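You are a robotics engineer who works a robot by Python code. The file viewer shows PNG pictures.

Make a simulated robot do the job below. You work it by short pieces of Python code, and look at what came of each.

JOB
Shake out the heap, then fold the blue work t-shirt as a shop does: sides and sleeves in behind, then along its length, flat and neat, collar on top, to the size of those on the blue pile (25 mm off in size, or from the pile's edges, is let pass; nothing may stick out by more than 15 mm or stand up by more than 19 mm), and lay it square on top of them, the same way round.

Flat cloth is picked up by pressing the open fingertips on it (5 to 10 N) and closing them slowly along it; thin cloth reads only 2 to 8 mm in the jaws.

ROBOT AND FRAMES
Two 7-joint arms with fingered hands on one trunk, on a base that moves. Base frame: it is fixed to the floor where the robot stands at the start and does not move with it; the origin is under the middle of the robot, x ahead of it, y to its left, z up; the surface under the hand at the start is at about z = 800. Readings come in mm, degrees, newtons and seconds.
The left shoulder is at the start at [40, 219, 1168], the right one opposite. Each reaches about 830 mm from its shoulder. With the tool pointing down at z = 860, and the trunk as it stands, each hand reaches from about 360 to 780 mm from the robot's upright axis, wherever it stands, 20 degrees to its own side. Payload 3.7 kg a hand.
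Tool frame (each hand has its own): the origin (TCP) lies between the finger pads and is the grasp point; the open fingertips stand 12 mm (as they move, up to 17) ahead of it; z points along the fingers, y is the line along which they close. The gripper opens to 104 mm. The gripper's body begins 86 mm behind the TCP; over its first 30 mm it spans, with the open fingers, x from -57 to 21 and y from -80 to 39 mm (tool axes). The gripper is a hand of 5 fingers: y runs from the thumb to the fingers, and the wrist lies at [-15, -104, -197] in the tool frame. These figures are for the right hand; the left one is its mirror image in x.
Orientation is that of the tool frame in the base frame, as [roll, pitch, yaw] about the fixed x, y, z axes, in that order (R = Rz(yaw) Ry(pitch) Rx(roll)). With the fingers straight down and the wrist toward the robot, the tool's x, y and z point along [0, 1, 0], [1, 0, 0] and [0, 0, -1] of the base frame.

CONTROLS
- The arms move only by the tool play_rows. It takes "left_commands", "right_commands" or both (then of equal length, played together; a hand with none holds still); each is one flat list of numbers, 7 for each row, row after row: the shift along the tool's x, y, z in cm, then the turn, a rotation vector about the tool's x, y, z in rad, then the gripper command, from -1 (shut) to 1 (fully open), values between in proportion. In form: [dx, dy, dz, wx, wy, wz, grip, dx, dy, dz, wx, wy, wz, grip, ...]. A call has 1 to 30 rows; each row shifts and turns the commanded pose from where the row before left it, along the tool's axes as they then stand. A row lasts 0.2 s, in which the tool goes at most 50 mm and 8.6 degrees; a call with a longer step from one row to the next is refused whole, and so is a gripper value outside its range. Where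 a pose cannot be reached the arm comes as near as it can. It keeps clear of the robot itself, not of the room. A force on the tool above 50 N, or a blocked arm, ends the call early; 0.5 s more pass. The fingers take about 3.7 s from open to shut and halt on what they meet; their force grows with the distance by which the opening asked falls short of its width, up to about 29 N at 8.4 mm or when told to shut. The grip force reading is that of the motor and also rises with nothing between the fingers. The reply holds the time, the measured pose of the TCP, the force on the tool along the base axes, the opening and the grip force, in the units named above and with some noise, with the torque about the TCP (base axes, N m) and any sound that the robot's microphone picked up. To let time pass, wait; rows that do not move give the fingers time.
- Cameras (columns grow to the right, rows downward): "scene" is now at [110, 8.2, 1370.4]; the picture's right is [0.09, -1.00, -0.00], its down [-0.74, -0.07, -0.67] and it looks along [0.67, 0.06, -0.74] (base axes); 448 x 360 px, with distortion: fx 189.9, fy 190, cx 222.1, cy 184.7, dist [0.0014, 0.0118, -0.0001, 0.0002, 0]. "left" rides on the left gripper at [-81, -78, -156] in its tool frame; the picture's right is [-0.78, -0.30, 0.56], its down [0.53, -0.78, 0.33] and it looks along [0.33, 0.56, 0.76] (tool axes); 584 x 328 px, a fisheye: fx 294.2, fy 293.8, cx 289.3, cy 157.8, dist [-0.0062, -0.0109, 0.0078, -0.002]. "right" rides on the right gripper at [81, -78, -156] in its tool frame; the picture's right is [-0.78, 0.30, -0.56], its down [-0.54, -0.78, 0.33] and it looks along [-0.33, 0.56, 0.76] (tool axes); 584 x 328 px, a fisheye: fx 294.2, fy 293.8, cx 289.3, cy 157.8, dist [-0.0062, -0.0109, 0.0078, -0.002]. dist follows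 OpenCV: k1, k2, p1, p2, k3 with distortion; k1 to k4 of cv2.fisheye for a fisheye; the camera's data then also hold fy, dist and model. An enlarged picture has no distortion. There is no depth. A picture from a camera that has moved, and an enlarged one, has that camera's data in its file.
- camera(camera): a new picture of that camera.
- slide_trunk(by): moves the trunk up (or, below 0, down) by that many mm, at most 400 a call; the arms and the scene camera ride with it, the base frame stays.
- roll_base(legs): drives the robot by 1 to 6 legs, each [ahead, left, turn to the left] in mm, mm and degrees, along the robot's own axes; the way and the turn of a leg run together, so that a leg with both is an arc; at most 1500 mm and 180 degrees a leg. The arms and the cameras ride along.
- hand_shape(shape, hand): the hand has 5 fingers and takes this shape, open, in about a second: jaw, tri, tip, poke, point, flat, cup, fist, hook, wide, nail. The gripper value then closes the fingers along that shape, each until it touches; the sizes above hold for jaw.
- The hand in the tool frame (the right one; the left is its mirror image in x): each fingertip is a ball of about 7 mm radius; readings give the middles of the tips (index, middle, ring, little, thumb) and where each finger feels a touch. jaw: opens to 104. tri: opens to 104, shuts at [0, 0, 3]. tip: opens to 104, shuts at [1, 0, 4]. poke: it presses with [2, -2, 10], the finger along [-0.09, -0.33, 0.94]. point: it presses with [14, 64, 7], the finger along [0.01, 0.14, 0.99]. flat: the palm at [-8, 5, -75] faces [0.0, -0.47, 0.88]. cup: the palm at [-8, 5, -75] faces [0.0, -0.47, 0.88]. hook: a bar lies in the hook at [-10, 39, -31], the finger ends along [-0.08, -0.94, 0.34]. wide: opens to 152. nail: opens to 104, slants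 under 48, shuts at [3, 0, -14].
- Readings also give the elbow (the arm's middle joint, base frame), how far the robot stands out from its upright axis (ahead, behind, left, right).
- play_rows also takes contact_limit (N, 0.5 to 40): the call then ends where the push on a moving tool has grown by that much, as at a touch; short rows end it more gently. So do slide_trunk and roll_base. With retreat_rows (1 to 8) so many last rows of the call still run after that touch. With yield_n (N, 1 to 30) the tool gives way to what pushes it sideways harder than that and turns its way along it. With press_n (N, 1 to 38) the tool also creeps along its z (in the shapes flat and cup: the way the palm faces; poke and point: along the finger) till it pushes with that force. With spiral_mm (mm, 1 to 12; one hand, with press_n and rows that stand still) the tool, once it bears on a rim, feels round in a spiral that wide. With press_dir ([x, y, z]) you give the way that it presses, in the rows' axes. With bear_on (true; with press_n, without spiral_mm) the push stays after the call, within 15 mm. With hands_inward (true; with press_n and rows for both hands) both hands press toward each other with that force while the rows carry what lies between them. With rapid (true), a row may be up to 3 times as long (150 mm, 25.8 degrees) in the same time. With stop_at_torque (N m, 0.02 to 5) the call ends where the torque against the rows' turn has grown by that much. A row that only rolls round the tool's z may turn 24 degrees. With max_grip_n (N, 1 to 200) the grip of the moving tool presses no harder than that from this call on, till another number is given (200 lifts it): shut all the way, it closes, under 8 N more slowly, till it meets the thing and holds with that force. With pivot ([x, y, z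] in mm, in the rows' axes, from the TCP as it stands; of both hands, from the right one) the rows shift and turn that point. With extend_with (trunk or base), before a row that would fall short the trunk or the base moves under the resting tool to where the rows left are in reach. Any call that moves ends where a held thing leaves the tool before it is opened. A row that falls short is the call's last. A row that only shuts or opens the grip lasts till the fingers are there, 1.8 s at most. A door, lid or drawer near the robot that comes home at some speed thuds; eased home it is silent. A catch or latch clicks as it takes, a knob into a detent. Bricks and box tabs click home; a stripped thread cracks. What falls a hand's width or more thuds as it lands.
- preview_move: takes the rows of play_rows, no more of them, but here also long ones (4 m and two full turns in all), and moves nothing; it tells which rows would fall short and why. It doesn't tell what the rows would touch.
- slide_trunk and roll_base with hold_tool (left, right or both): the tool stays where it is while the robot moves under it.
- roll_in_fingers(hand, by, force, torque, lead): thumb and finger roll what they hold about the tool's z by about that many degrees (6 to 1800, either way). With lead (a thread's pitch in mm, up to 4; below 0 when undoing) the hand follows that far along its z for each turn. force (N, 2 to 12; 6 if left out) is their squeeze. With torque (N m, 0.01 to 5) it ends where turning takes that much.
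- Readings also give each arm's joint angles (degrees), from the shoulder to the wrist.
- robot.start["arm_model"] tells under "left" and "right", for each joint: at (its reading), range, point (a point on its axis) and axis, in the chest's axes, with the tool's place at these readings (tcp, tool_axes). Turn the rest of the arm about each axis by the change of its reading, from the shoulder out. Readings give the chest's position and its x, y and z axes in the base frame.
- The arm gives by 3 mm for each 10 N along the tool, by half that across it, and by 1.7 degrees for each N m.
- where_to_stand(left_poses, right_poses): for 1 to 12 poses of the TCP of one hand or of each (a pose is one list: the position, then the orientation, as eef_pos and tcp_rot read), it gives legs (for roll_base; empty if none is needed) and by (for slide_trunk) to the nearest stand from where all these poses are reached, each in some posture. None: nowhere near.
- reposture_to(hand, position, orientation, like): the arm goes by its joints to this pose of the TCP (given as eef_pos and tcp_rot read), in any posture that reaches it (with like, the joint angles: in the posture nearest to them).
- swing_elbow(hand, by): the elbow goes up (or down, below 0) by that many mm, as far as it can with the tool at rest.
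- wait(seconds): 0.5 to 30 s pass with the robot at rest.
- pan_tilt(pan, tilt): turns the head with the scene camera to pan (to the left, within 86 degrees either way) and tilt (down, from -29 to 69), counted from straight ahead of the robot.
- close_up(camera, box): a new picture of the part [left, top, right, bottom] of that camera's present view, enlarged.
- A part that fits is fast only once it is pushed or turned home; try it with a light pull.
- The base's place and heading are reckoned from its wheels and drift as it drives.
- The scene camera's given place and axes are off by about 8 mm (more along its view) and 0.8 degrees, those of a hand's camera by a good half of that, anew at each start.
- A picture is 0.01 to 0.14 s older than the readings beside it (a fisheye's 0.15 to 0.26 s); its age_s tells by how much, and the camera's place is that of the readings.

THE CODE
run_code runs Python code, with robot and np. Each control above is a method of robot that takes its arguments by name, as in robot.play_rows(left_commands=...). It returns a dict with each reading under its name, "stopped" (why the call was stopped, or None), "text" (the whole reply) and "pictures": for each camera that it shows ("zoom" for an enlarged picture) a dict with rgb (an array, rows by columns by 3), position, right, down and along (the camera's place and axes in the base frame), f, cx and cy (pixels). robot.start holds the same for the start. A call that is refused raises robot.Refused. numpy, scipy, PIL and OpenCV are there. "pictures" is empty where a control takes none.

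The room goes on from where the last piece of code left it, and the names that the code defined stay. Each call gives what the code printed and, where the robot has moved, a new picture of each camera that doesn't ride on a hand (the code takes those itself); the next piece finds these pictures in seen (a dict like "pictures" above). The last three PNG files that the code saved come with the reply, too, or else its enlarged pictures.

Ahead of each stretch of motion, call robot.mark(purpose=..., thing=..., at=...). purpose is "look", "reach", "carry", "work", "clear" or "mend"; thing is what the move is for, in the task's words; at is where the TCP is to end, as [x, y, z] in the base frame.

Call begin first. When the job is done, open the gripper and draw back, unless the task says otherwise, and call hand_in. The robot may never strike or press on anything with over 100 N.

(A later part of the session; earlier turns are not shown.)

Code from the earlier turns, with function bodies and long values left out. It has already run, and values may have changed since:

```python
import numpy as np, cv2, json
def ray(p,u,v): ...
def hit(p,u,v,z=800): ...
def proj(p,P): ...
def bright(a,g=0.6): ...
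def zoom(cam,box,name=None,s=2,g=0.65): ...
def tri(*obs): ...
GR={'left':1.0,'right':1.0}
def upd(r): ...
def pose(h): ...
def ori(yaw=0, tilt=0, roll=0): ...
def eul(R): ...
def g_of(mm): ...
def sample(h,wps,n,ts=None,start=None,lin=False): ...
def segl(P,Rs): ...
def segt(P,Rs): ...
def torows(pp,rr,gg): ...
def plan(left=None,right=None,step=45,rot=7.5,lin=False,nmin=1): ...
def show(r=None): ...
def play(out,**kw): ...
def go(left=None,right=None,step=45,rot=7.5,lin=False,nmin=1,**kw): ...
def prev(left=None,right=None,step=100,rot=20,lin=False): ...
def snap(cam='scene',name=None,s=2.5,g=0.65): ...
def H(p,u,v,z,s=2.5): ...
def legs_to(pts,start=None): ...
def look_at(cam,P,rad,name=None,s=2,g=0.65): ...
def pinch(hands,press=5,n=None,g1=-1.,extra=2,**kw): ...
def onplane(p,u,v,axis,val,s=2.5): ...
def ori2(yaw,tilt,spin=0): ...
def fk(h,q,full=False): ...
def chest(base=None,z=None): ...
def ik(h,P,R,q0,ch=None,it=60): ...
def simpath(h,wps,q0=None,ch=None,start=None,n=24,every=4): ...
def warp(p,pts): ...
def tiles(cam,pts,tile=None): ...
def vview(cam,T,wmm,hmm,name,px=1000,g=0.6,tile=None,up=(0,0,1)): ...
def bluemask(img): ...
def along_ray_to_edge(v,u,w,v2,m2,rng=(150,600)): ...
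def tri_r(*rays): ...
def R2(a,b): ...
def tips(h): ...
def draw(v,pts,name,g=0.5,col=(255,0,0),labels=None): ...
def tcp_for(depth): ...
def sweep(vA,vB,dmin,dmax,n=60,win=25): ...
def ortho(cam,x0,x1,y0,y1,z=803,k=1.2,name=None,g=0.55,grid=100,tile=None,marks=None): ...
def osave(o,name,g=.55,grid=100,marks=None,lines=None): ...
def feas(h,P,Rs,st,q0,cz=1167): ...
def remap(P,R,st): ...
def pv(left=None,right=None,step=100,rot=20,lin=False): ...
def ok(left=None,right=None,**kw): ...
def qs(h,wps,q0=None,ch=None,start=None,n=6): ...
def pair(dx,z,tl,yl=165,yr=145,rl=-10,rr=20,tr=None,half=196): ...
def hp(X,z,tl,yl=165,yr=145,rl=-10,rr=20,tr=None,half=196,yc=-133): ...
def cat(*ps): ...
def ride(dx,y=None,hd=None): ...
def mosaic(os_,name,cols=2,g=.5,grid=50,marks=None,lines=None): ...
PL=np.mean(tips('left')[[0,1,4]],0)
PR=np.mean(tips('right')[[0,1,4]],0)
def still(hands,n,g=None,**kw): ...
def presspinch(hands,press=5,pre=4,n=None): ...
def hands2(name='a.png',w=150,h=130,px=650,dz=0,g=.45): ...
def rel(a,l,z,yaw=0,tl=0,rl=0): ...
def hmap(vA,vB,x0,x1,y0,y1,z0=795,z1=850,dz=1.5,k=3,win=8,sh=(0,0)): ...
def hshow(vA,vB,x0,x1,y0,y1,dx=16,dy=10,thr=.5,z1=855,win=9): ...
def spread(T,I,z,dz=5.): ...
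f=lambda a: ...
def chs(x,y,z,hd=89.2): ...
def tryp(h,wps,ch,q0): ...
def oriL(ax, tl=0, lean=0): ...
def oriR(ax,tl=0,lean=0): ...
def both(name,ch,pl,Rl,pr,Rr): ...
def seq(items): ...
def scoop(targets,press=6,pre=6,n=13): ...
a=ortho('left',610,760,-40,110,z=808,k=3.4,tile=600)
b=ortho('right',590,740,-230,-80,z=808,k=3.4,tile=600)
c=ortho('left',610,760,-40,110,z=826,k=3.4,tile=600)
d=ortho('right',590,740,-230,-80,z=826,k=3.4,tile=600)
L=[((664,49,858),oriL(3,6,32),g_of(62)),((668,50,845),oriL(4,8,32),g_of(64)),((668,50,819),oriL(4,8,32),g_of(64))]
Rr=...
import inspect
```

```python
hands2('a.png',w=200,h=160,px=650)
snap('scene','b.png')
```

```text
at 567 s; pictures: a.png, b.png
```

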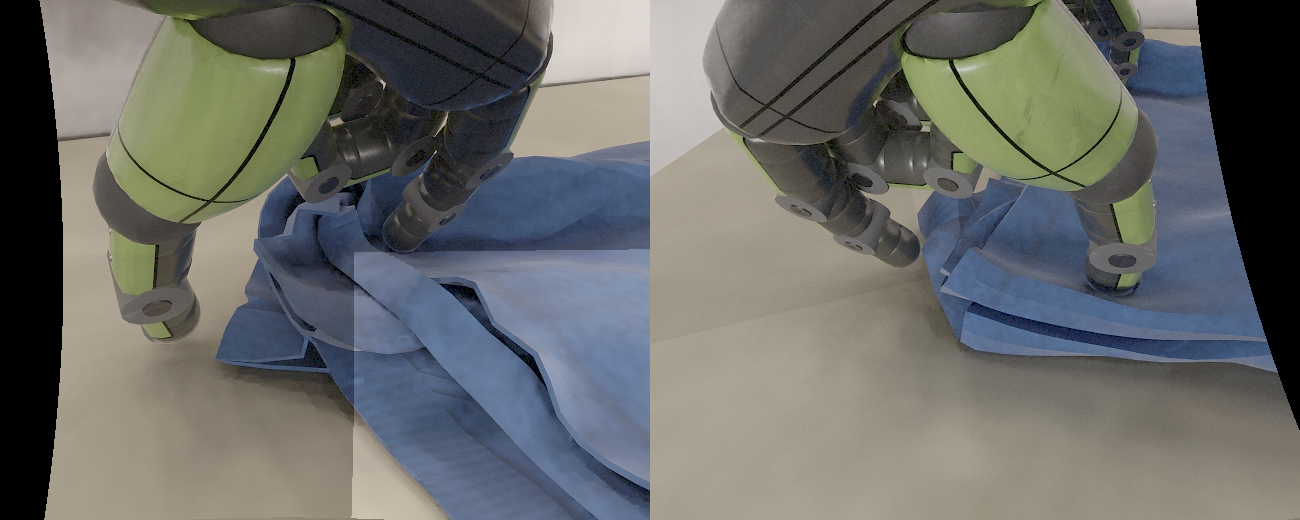

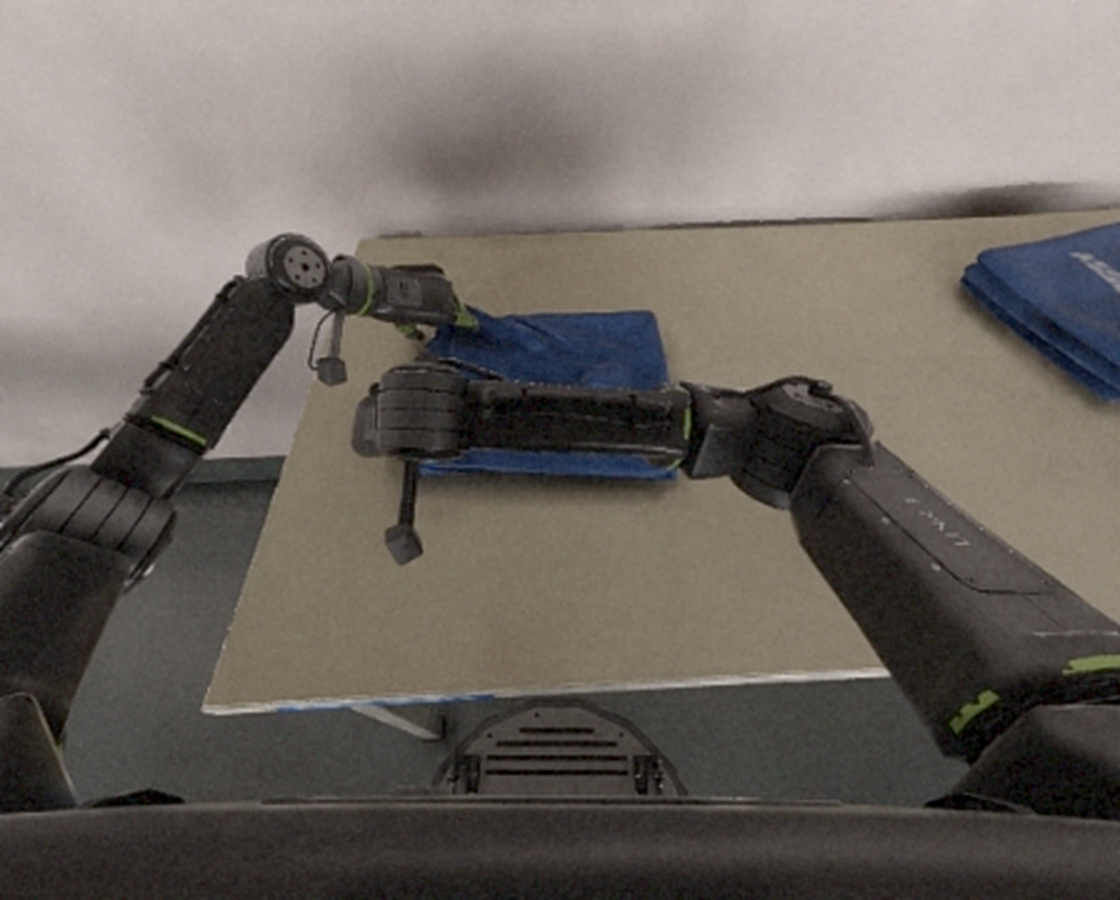

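```python
for h in ['left','right']:
    p,R=pose(h); T=tips(h)
    print(h,p.round(1)); print(((T-p)@R).round(1)); print(R.round(2))
RL=oriL(4,17,32); RR=oriR(-12,-17,32)
sep=35
iL=tips('left')[0]; tR=tips('right')[4]
PL=iL-RL@np.array([0,sep/2,4]); PR=tR-RR@np.array([0,-sep/2,3])
print(PL,PR)
print('outer L',PL+RL@np.array([0,-sep/2,3]),'outer R',PR+RR@np.array([0,sep/2,4]))
print(GR, g_of(18))
```

```text
left [667.8  50.9 817.9]
Traceback (most recent call last):
  File "code185", line 3, in <module>
    print(h,p.round(1)); print(((T-p)@R).round(1)); print(R.round(2))
                                ~~~~~^~
ValueError: matmul: Input operand 1 does not have enough dimensions (has 0, gufunc core with signature (n?,k),(k,m?)->(n?,m?) requires 1)
at 567 s; pictures: none, as the robot has not moved
```

```python
print(type(pose('left')[1]), type(oriL(4,17,32)))
M=lambda R: R.as_matrix() if hasattr(R,'as_matrix') else np.array(R)
for h in ['left','right']:
    p,R=pose(h); T=tips(h); R=M(R)
    print(h,p.round(1)); print(((T-p)@R).round(1)); print(R.round(2))
RL=oriL(4,17,32); RR=oriR(-12,-17,32)
sep=35
iL=tips('left')[0]; tR=tips('right')[4]
PL=iL-M(RL)@np.array([0,sep/2,4]); PR=tR-M(RR)@np.array([0,-sep/2,3])
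print(PL,PR)
print('outer L',PL+M(RL)@np.array([0,-sep/2,3]),'outer R',PR+M(RR)@np.array([0,sep/2,4]))
print(GR, g_of(18))
```

```text
<class 'scipy.spatial.transform._rotation.Rotation'> <class 'scipy.spatial.transform._rotation.Rotation'>
left [667.8  50.9 817.9]
[[  0.1  39.2   3.9]
 [  9.   -4.  -46.9]
 [ 25.3  -8.  -54.9]
 [ 37.2  -7.9 -62.2]
 [ -0.3 -40.5   3. ]]
[[-0.1  1.   0.1]
 [ 0.8 -0.   0.5]
 [ 0.5  0.1 -0.8]]
right [ 654.1 -156.   822.3]
[[ -0.3  34.8   3.5]
 [ -8.1  -2.8 -48.4]
 [-24.9  -7.  -53.9]
 [-36.3  -8.5 -61.7]
 [ -0.4 -34.8   2.2]]
[[-0.2 -0.9  0.2]
 [-0.8  0.3  0.5]
 [-0.5 -0.1 -0.8]]
[689.2  52.4 818. ] [ 670.9 -159.5  822.9]
outer L [673.1  55.5 811.2] outer R [ 656.6 -151.6  815.3]
{'left': 0.23076923076923084, 'right': 0.07692307692307687} -0.6538461538461539
at 567 s; pictures: none, as the robot has not moved
```

```python
tg={'left':[(PL+[1,0,-1],RL,g_of(18))],'right':[(PR+[1,0,-1],RR,g_of(18))]}
if ok(left=tg['left'],right=tg['right']):
    robot.mark(purpose='reach',thing='collar end of the folded blue t-shirt',at=[float(x) for x in PL])
    r=scoop(tg,press=6,n=13)
    show()
    print(tips('left')[[0,4]],tips('right')[[0,4]])
    hands2('a.png',w=200,h=160,px=650)
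```

```text
every row is in reach
L p=[691.3  58.1 813. ] rot=[162.5 -32.1  94.2] F=[-2.  -0.3  6.9] open=11.4 gf=29.0 elbow=[ 451.  -301.2  914. ]
   q=[ 52.7  26.5 -36.4  63.4  90.2 -58.9 -91.4]
R p=[ 673.  -154.8  816.2] rot=[-163.4   31.8 -102.1] F=[-1.  -0.8  7.7] open=8.6 gf=29.1 elbow=[ 985.9 -282.   971.1]
   q=[ 69.9  -3.2 -82.9  94.1  36.2 -84.    5.7]
t=572.1 base=[781.0, -610.2, 85.8] chest=[778.9, -604.9, 1076.3] out=[680.0, 390.0, 430.0, 270.0] head=[-0.1, 55.0] stopped=None
[[703.9  58.1 812.9]
 [685.2  59.4 812. ]] [[ 667.  -153.   810.6]
 [ 682.8 -156.3  817.6]]
at 572 s; pictures: scene, a.png
```

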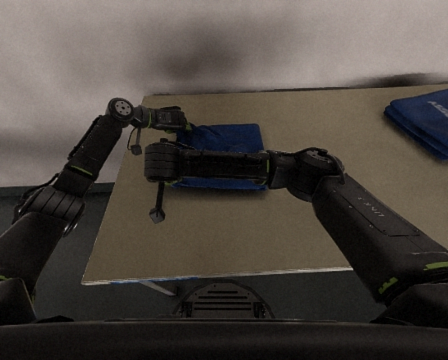

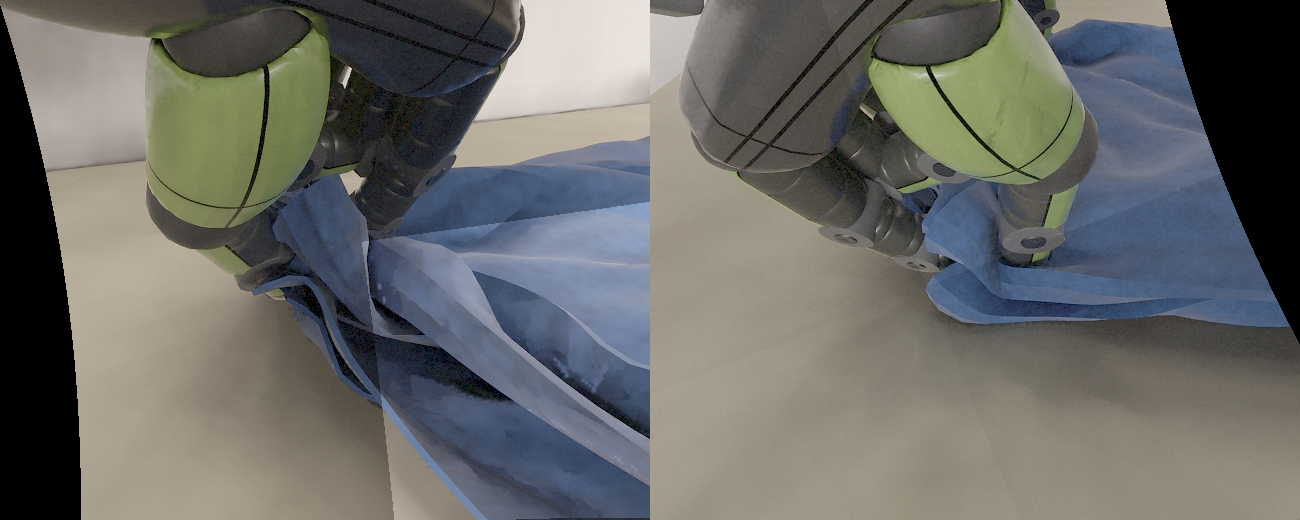

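```python
hands2('a.png',w=100,h=90,px=700)
oL=robot.camera(camera='left')['pictures']['left']; oR=robot.camera(camera='right')['pictures']['right']
from PIL import Image
im=np.concatenate([oL['rgb'],oR['rgb']],0).astype(float)/255
Image.fromarray((im**0.55*255).astype(np.uint8)).resize((584*2,656*2),Image.LANCZOS).save('b.png')
```

```text
at 572 s; pictures: a.png, b.png
```

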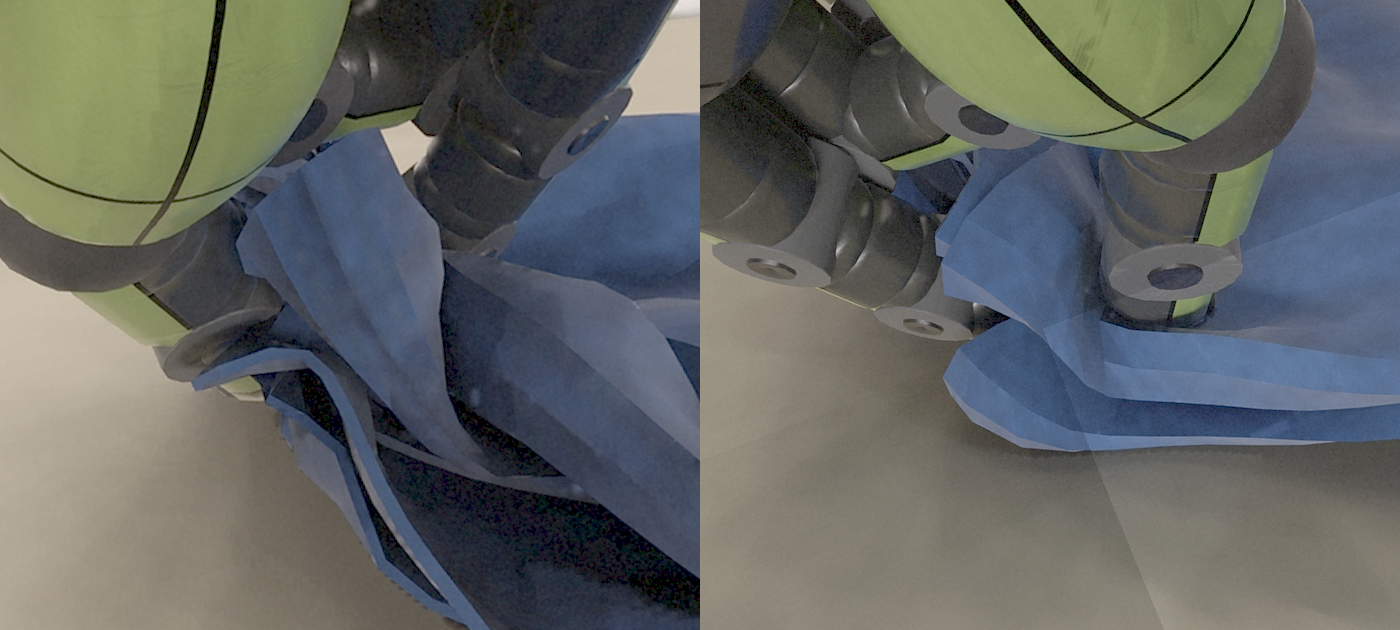

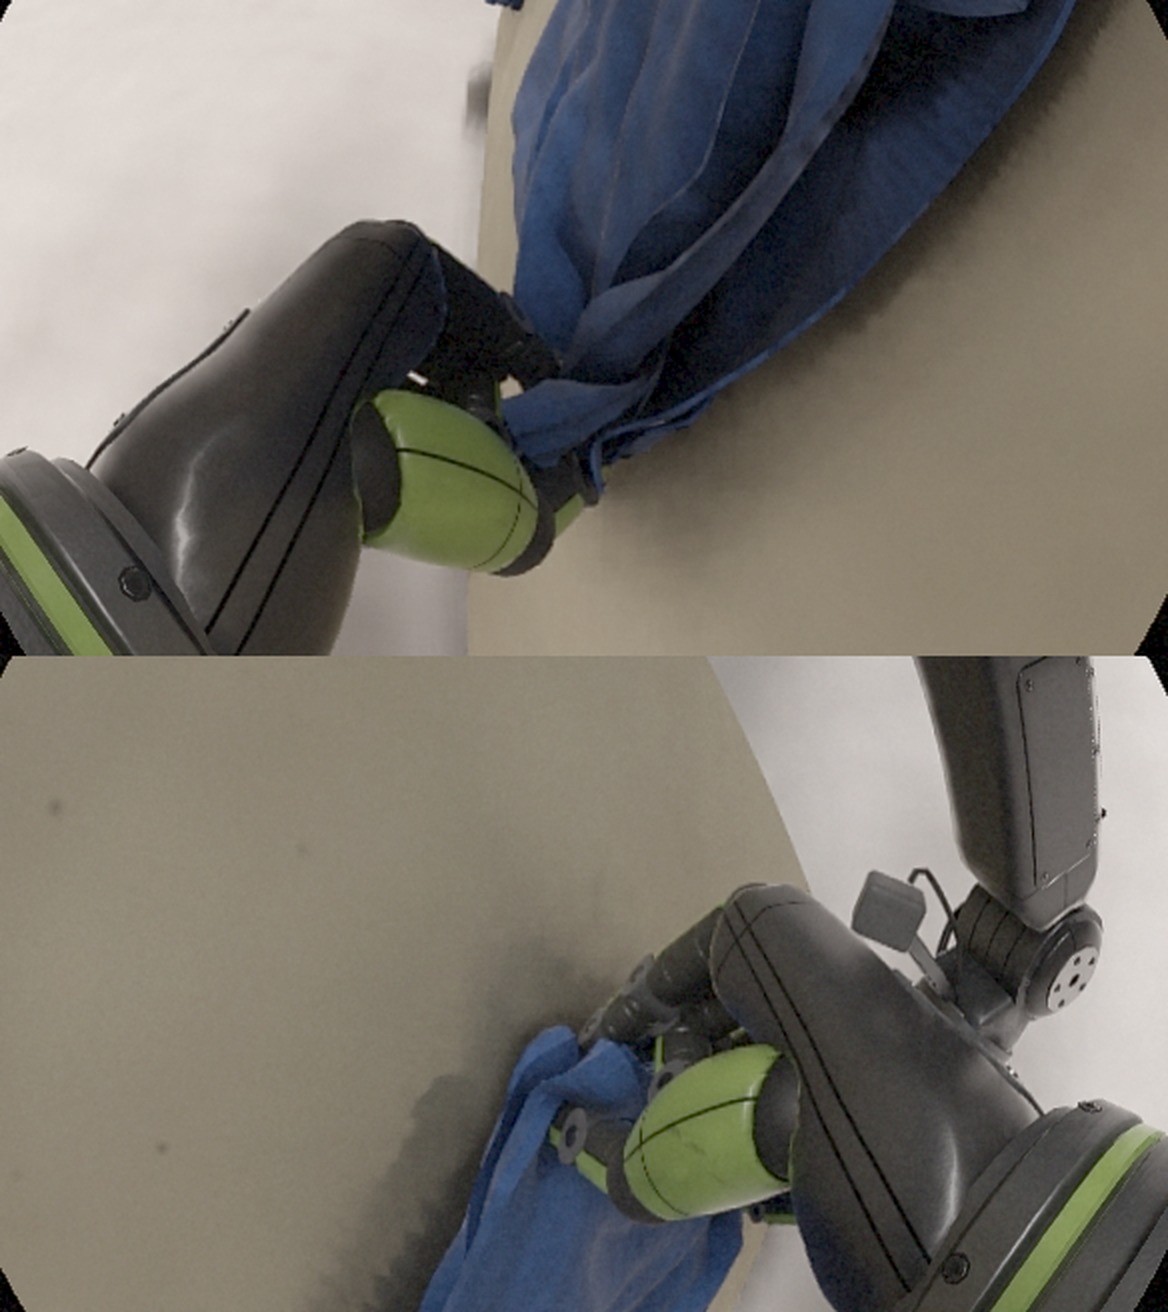

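```python
pl,Rl=pose('left'); pr,Rr=pose('right')
L=[(pl+[6,0,30],oriL(2,15,32),-1),(pl+[22,-1,90],oriL(0,10,32),-1)]
R_=[(pr+[6,-1,30],oriR(-11,-15,32),-1),(pr+[22,-3,88],oriR(-10,-10,32),-1)]
if ok(left=L,right=R_):
    robot.mark(purpose='carry',thing='folded blue t-shirt',at=[float(x) for x in L[-1][0]])
    go(left=L,right=R_,step=18)
    show()
    hands2('a.png',w=220,h=200,px=700,dz=-30)
    snap('scene','b.png')
```

```text
every row is in reach
L p=[714.8  57.6 898.8] rot=[170.2 -31.9  89.7] F=[-0.5  0.  -0.4] open=7.7 gf=13.3 elbow=[ 457.  -274.1  962. ]
   q=[ 63.7  26.  -41.1  69.1  82.7 -65.8 -75.8]
R p=[ 696.9 -157.3  901.8] rot=[-169.7   31.9  -99.9] F=[ 0.8  0.3 -0.3] open=6.1 gf=13.7 elbow=[1031.2 -269.8 1018. ]
   q=[ 78.4   4.7 -76.3 105.2  46.9 -83.4   3.3]
t=573.8 base=[781.1, -610.1, 85.8] chest=[779.9, -603.0, 1076.8] out=[680.0, 390.0, 420.0, 290.0] head=[-0.1, 55.0] stopped=None
at 574 s; pictures: scene, a.png, b.png
```

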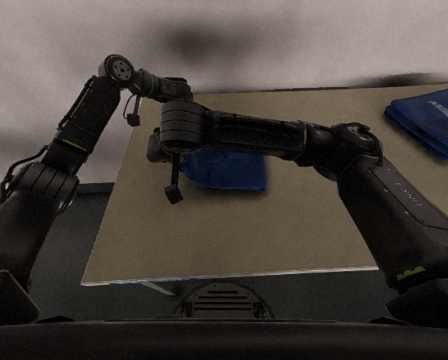

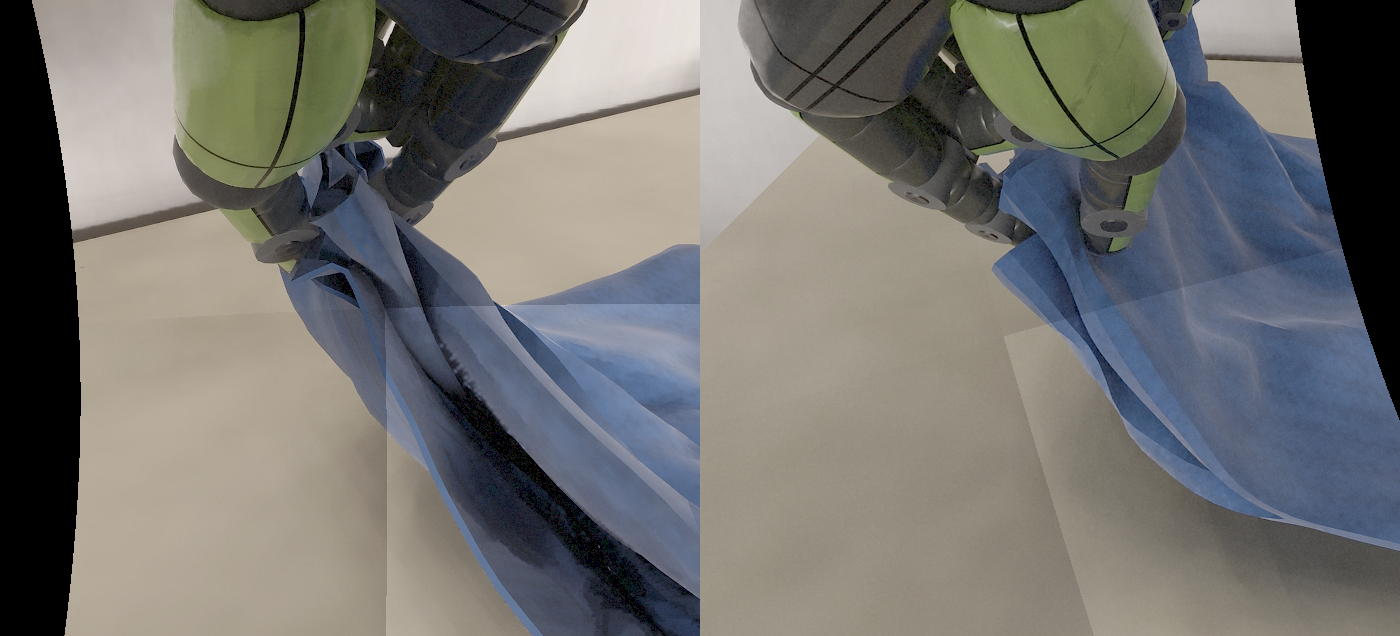

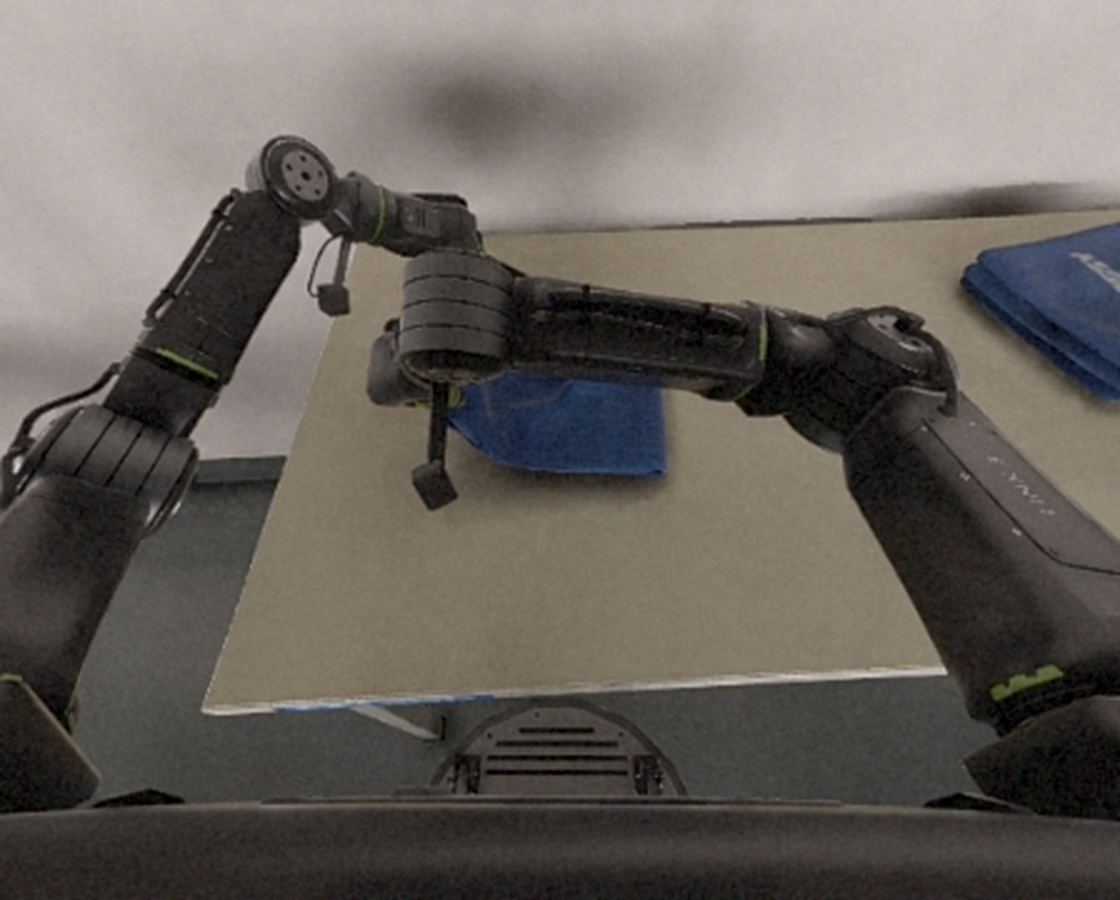

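```python
hands2('a.png',w=420,h=330,px=700,dz=-50)
hands2('b.png',w=90,h=80,px=700)
pl,Rl=pose('left'); pr,Rr=pose('right')
print(np.linalg.norm(pl-pr))
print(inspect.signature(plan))
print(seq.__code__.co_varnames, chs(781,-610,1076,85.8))
```

```text
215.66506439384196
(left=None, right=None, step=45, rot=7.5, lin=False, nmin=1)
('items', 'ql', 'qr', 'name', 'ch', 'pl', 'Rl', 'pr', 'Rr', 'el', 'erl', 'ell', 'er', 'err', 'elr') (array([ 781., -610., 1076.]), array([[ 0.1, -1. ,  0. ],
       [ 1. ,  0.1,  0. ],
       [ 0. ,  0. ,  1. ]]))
at 574 s; pictures: a.png, b.png
```

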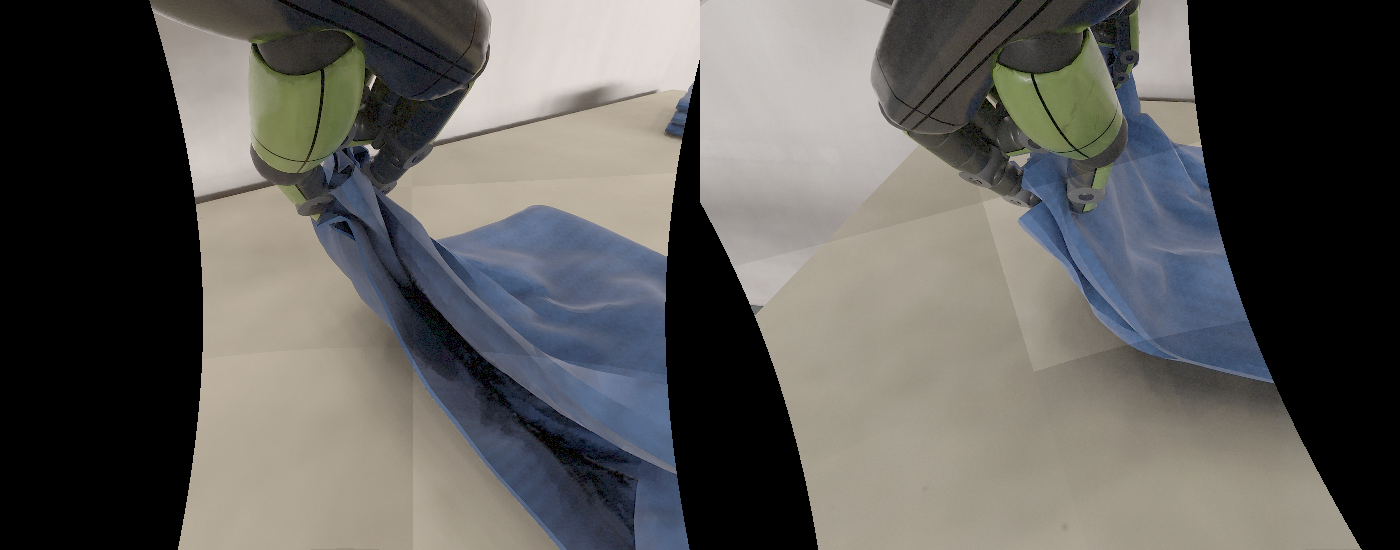

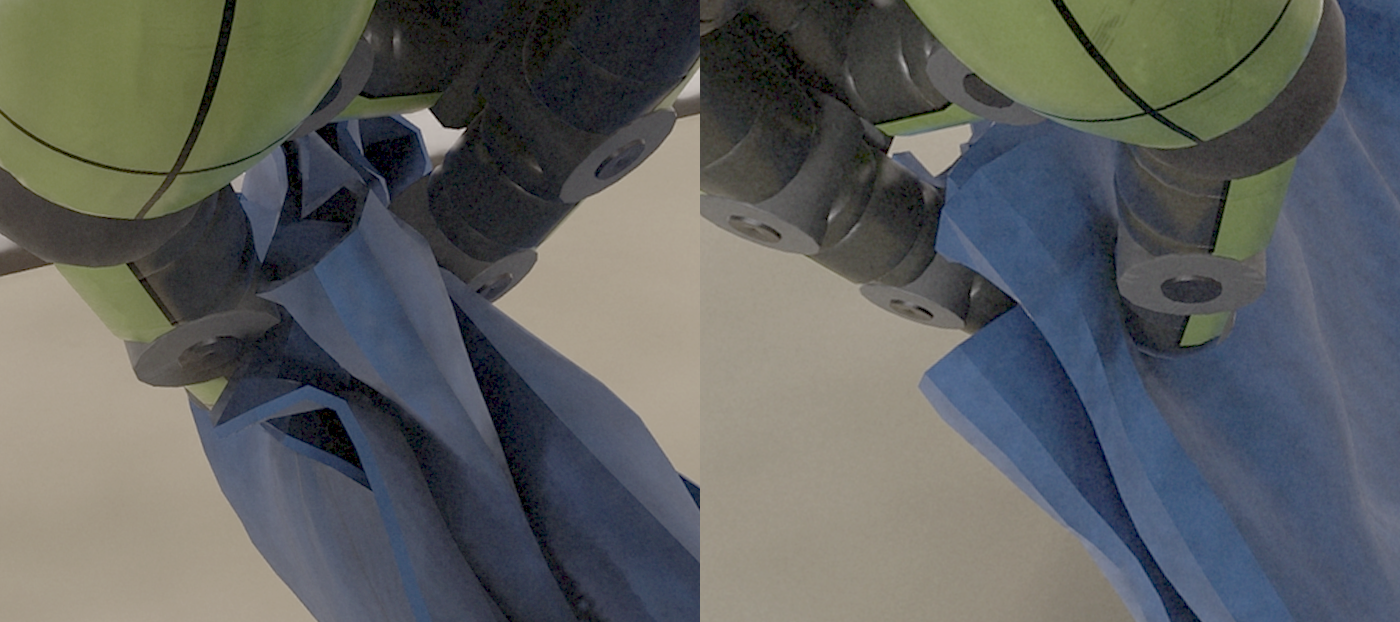

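```python
def laypath(zc=0):
    # (left pos, Rl, right pos, Rr)
    u=np.array([np.cos(np.radians(11.5)),np.sin(np.radians(11.5)),0]); 
    l0=np.array([1497,110,0.]); r0=np.array([1540,-98,0.])
    out=[]
    for s,z,tl,tr in [(0,1190,0,0),(0,1140,0,0),(100,1060,-3,5),(200,965,-7,10),(295,875,-10,15)]:
        out.append((l0+u*s+[0,0,z],oriL(20,tl,33),r0+u*s+[0,0,z],oriR(3,tr,33)))
    return out
for bx,hd,cz in [(1680,85,1130),(1700,90,1130),(1720,90,1130),(1720,95,1130),(1660,80,1130)]:
    print('base',bx,hd,cz)
    ch=chs(bx,-598,cz,hd)
    seq([(str(i),ch,*p) for i,p in enumerate(laypath())])
```

```text
base 1680 85 1130
0      L [102, 27, -57, 46, 80, -78, -58] e0 elb[1362, -250, 1203] | R [103, -5, -61, 70, 81, -74, -32] e0 elb[1886, -274, 1213]
1      L [95, 31, -57, 55, 79, -74, -55] e0 elb[1340, -252, 1167] | R [98, -2, -64, 77, 77, -71, -29] e0 elb[1899, -267, 1182]
2      L [90, 20, -64, 53, 70, -65, -46] e0 elb[1399, -232, 1139] | R [83, 17, -63, 92, 79, -64, -38] e0 elb[2003, -281, 1103]
3      L [86, 0, -69, 29, 65, -54, -45] e0 elb[1512, -228, 1119] | R [68, 32, -60, 94, 89, -56, -61] e0 elb[2076, -333, 1035]
4      L [79, -15, -87, 12, 72, -40, -40] e63 elb[1594, -257, 1077] | R [55, 38, -53, 80, 106, -56, -94] e0 elb[2101, -376, 992]
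base 1700 90 1130
0      L [104, 18, -57, 33, 82, -76, -67] e0 elb[1397, -267, 1218] | R [103, -2, -61, 72, 79, -75, -28] e0 elb[1892, -256, 1213]
1      L [97, 24, -58, 45, 81, -73, -62] e0 elb[1369, -268, 1178] | R [98, 1, -65, 79, 75, -72, -25] e0 elb[1905, -248, 1182]
2      L [91, 13, -64, 44, 73, -63, -52] e0 elb[1426, -249, 1147] | R [83, 20, -63, 96, 76, -64, -33] e0 elb[2013, -259, 1104]
3      L [89, -11, -69, 11, 73, -50, -59] e3 elb[1562, -254, 1136] | R [67, 37, -60, 98, 86, -53, -55] e0 elb[2095, -313, 1039]
4      L [79, -18, -89, 12, 75, -39, -43] e77 elb[1599, -272, 1074] | R [53, 44, -54, 87, 105, -51, -90] e0 elb[2128, -363, 997]
base 1720 90 1130
0      L [105, 19, -57, 31, 82, -77, -69] e0 elb[1411, -270, 1219] | R [104, -5, -62, 68, 78, -74, -28] e0 elb[1893, -259, 1216]
1      L [97, 25, -57, 44, 82, -73, -65] e0 elb[1382, -270, 1178] | R [98, -3, -65, 75, 74, -71, -25] e0 elb[1906, -250, 1186]
2      L [91, 16, -63, 45, 74, -64, -54] e0 elb[1433, -251, 1145] | R [84, 17, -64, 94, 75, -64, -32] e0 elb[2016, -254, 1108]
3      L [88, -6, -67, 19, 70, -52, -56] e0 elb[1553, -248, 1128] | R [68, 34, -62, 98, 83, -53, -53] e0 elb[2103, -304, 1040]
4      L [79, -22, -83, 2, 77, -39, -53] e67 elb[1637, -279, 1080] | R [54, 42, -56, 87, 103, -50, -87] e0 elb[2141, -355, 997]
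base 1720 95 1130
0      L [111, 2, -56, 2, 86, -74, -85] e4 elb[1477, -290, 1258] | R [103, 1, -62, 74, 77, -76, -24] e0 elb[1896, -238, 1213]
1      L [107, 3, -56, 2, 86, -73, -87] e6 elb[1475, -282, 1236] | R [98, 3, -65, 81, 73, -73, -21] e0 elb[1908, -230, 1182]
2      L [100, -8, -59, 2, 82, -62, -79] e6 elb[1533, -272, 1196] | R [83, 24, -64, 99, 74, -65, -28] e0 elb[2021, -237, 1106]
3      L [89, -14, -72, 12, 77, -49, -61] e19 elb[1567, -270, 1130] | R [67, 42, -61, 103, 82, -52, -49] e0 elb[2112, -293, 1043]
4      L [78, -18, -91, 12, 78, -39, -46] e102 elb[1592, -283, 1070] | R [52, 51, -55, 92, 105, -46, -85] e0 elb[2154, -347, 1007]
base 1660 80 1130
0      L [101, 34, -57, 55, 78, -79, -52] e0 elb[1337, -234, 1192] | R [103, -7, -60, 68, 83, -74, -36] e0 elb[1878, -293, 1213]
1      L [94, 38, -57, 63, 77, -75, -49] e0 elb[1317, -237, 1159] | R [97, -5, -64, 75, 79, -70, -33] e0 elb[1892, -286, 1181]
2      L [89, 27, -63, 60, 68, -66, -40] e0 elb[1377, -215, 1133] | R [83, 13, -63, 89, 82, -64, -44] e0 elb[1990, -302, 1102]
3      L [85, 8, -69, 39, 60, -56, -37] e0 elb[1483, -208, 1110] | R [68, 27, -59, 88, 91, -58, -67] e0 elb[2054, -351, 1033]
4      L [80, -17, -84, 2, 73, -39, -45] e50 elb[1612, -254, 1084] | R [57, 31, -53, 73, 106, -61, -99] e0 elb[2071, -387, 991]
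at 574 s; pictures: none, as the robot has not moved
```

```python
for bx,by,hd in [(1760,-600,80),(1780,-600,78),(1760,-610,74),(1730,-610,74)]:
    print('base',bx,by,hd)
    seq([(str(i),chs(bx,by,cz,hd),*p) for i,(p,cz) in enumerate(zip(laypath(),[1130,1080,1080,1080,1080]))])
```

```text
base 1760 -600 80
0      L [101, 40, -54, 48, 81, -82, -65] e0 elb[1402, -252, 1193] | R [117, -23, -77, 44, 103, -61, -41] e0 elb[1886, -331, 1265]
1      L [101, 40, -54, 48, 81, -82, -65] e0 elb[1402, -252, 1143] | R [117, -23, -77, 44, 103, -61, -41] e0 elb[1886, -331, 1215]
2      L [92, 35, -59, 57, 75, -73, -52] e0 elb[1432, -232, 1103] | R [104, 0, -82, 74, 98, -50, -39] e0 elb[2016, -297, 1163]
3      L [87, 22, -65, 51, 65, -63, -42] e0 elb[1501, -212, 1072] | R [90, 17, -82, 84, 100, -43, -55] e0 elb[2109, -311, 1082]
4      L [85, -4, -67, 14, 63, -50, -51] e0 elb[1642, -222, 1063] | R [74, 27, -76, 78, 112, -46, -85] e0 elb[2155, -346, 1005]
base 1780 -600 78
0      L [101, 45, -53, 48, 81, -84, -67] e0 elb[1413, -250, 1189] | R [125, -23, -92, 46, 120, -49, -42] e15 elb[1911, -351, 1292]
1      L [101, 45, -53, 48, 81, -84, -67] e0 elb[1413, -250, 1139] | R [125, -23, -92, 46, 120, -49, -42] e15 elb[1911, -351, 1242]
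2      L [91, 40, -57, 60, 75, -74, -53] e0 elb[1438, -231, 1099] | R [114, -6, -96, 68, 117, -40, -46] e0 elb[2011, -319, 1209]
3      L [85, 28, -64, 57, 65, -65, -42] e0 elb[1501, -210, 1066] | R [100, 11, -97, 80, 116, -33, -60] e0 elb[2109, -315, 1132]
4      L [82, 9, -68, 33, 60, -54, -42] e0 elb[1609, -205, 1045] | R [81, 22, -88, 76, 123, -39, -89] e0 elb[2164, -340, 1037]
base 1760 -610 74
0      L [100, 49, -52, 52, 80, -84, -64] e0 elb[1400, -245, 1184] | R [124, -23, -91, 48, 121, -47, -46] e17 elb[1909, -369, 1289]
1      L [100, 49, -52, 52, 80, -84, -64] e0 elb[1400, -245, 1134] | R [124, -23, -91, 48, 121, -47, -46] e17 elb[1909, -369, 1239]
2      L [91, 43, -57, 62, 74, -74, -50] e0 elb[1428, -225, 1096] | R [112, -9, -94, 63, 120, -43, -53] e0 elb[1995, -340, 1198]
3      L [85, 31, -63, 58, 64, -65, -40] e0 elb[1493, -204, 1065] | R [97, 7, -93, 73, 120, -38, -69] e0 elb[2088, -339, 1120]
4      L [82, 11, -67, 33, 58, -54, -40] e0 elb[1604, -202, 1045] | R [81, 16, -85, 67, 126, -45, -95] e0 elb[2133, -361, 1032]
base 1730 -610 74
0      L [100, 47, -53, 55, 79, -83, -60] e0 elb[1378, -240, 1183] | R [125, -23, -94, 44, 129, -51, -51] e5 elb[1878, -373, 1295]
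1      L [100, 47, -53, 55, 79, -83, -60] e0 elb[1378, -240, 1133] | R [125, -23, -94, 44, 129, -51, -51] e5 elb[1878, -373, 1245]
2      L [91, 40, -58, 62, 72, -74, -47] e0 elb[1413, -219, 1098] | R [115, -4, -98, 67, 126, -40, -56] e0 elb[1990, -348, 1210]
3      L [86, 27, -64, 55, 63, -65, -38] e0 elb[1485, -200, 1069] | R [99, 11, -96, 75, 126, -37, -74] e0 elb[2078, -348, 1128]
4      L [84, 3, -67, 21, 60, -51, -44] e0 elb[1618, -210, 1057] | R [82, 20, -88, 67, 132, -46, -100] e0 elb[2118, -368, 1039]
at 574 s; pictures: none, as the robot has not moved
```

```python
L=[(np.array([765,58,1000.]),oriL(3,5,32),-1),(np.array([800,60,1100.]),oriL(7,1,33),-1),(np.array([803,60,1135.]),oriL(8,0,33),-1)]
R_=[(np.array([755,-155.5,1003.]),oriR(-8,-5,32),-1),(np.array([800,-153,1103.]),oriR(-6,-1,33),-1),(np.array([805,-153,1138.]),oriR(-6,0,33),-1)]
if ok(left=L,right=R_):
    robot.mark(purpose='carry',thing='folded blue t-shirt',at=[803,60,1135])
    go(left=L,right=R_,step=20)
    show()
    hands2('a.png',w=500,h=500,px=700,dz=-120)
    snap('scene','b.png')
```

```text
every row is in reach
L p=[ 803.7   61.  1134. ] rot=[-179.8  -32.9   98. ] F=[-0.6 -0.2 -0.8] open=7.7 gf=13.4 elbow=[ 567.9 -238.  1136.9]
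   q=[ 98.3   6.  -47.1  49.6  67.7 -80.2 -50.3]
R p=[ 805.3 -154.4 1136.9] rot=[-179.8   32.9  -96.2] F=[ 1.2  0.  -0.5] open=6.0 gf=13.0 elbow=[1117.9 -288.8 1120.1]
   q=[ 95.6  20.1 -48.8 103.7  80.1 -89.8 -17.4]
t=578.2 base=[781.1, -610.1, 85.8] chest=[780.9, -602.6, 1077.0] out=[690.0, 390.0, 320.0, 390.0] head=[-0.1, 55.0] stopped=None
at 579 s; pictures: scene, a.png, b.png
```

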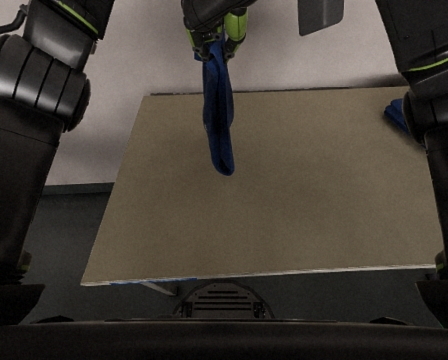

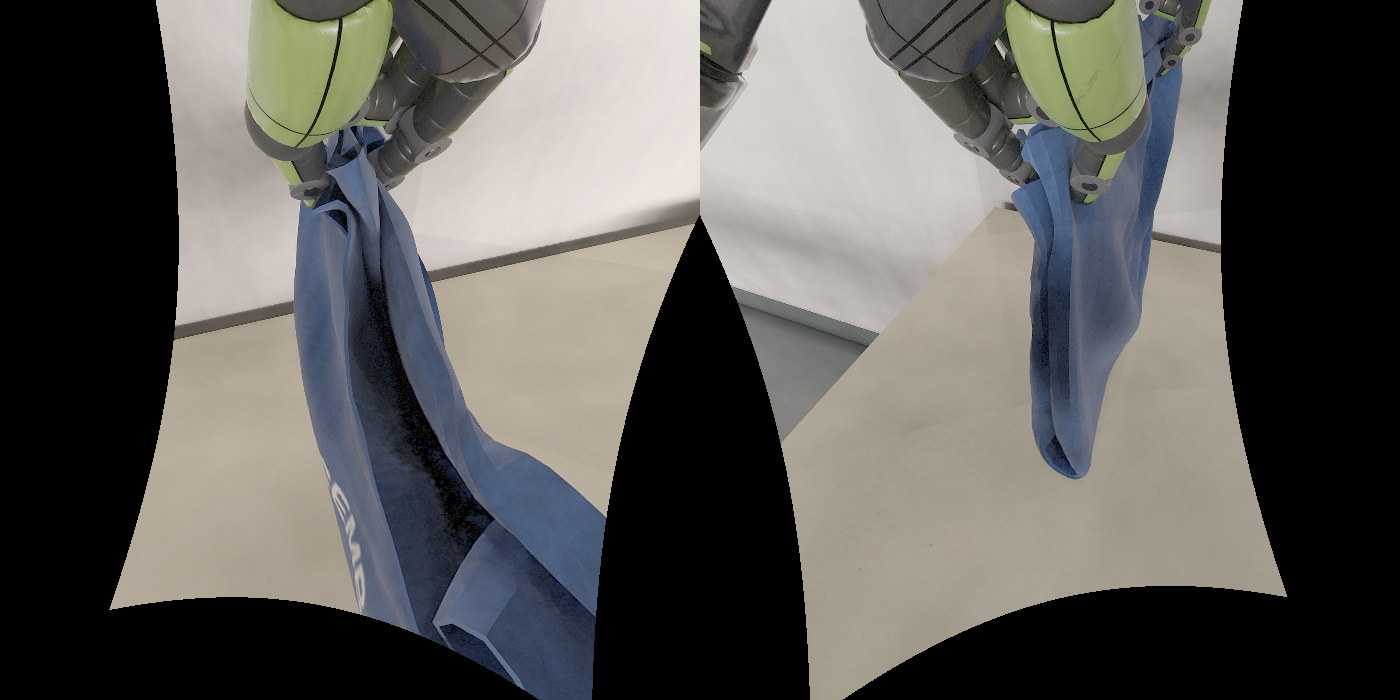

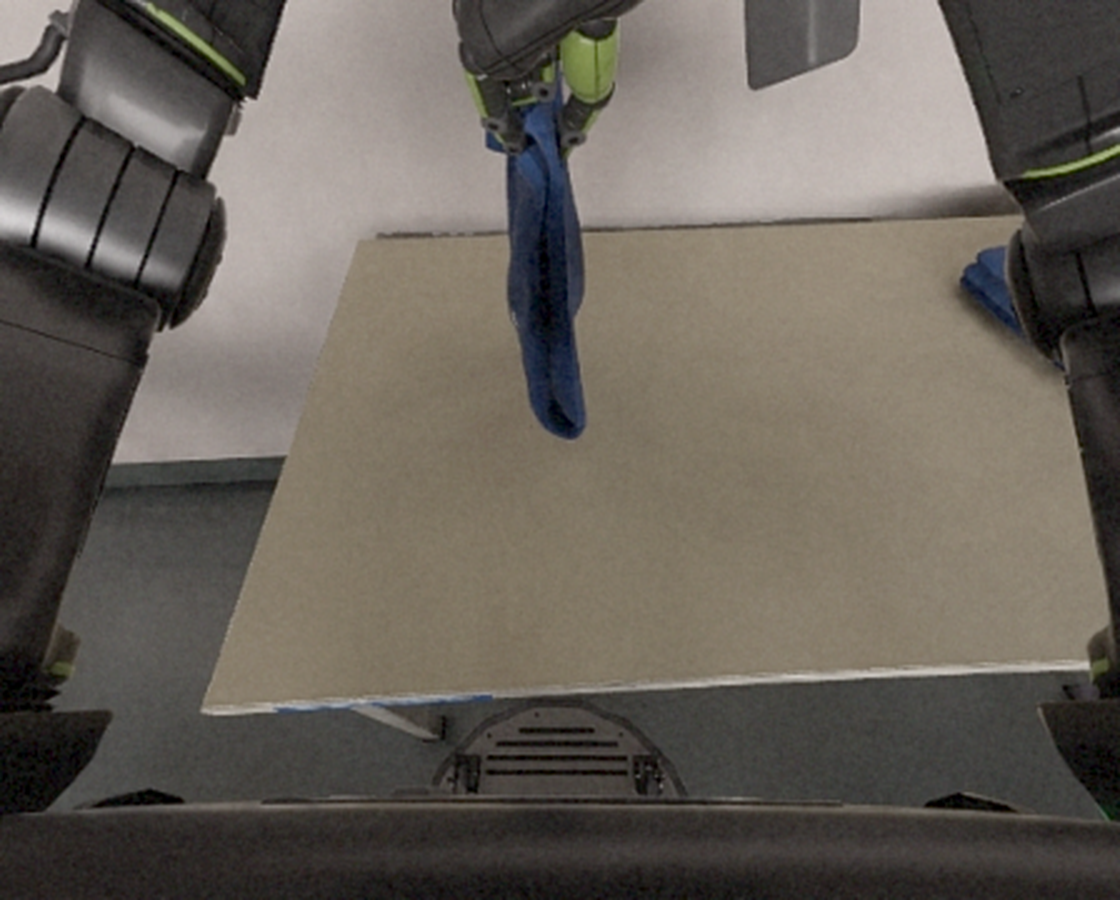

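```python
oS=robot.camera(camera='scene')['pictures']['scene']
oL=robot.camera(camera='left')['pictures']['left']; oR=robot.camera(camera='right')['pictures']['right']
im=np.concatenate([oL['rgb'],oR['rgb']],0).astype(float)/255
Image.fromarray((im**0.55*255).astype(np.uint8)).resize((584*2,656*2),Image.LANCZOS).save('a.png')
z=zoom('scene',[180,20,270,190],'b.png',s=2)
print(type(z), {k:(v if k!='rgb' else v.shape) for k,v in z.items()} if isinstance(z,dict) else z)
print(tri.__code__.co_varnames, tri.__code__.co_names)
```

```text
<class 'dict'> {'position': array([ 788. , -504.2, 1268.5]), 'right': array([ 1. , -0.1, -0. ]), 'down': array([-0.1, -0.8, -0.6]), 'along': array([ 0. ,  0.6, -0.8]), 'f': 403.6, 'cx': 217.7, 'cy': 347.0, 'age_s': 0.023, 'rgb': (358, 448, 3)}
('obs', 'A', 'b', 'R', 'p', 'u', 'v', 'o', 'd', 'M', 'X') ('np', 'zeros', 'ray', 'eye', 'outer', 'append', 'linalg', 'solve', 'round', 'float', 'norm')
at 579 s; pictures: a.png, b.png
```

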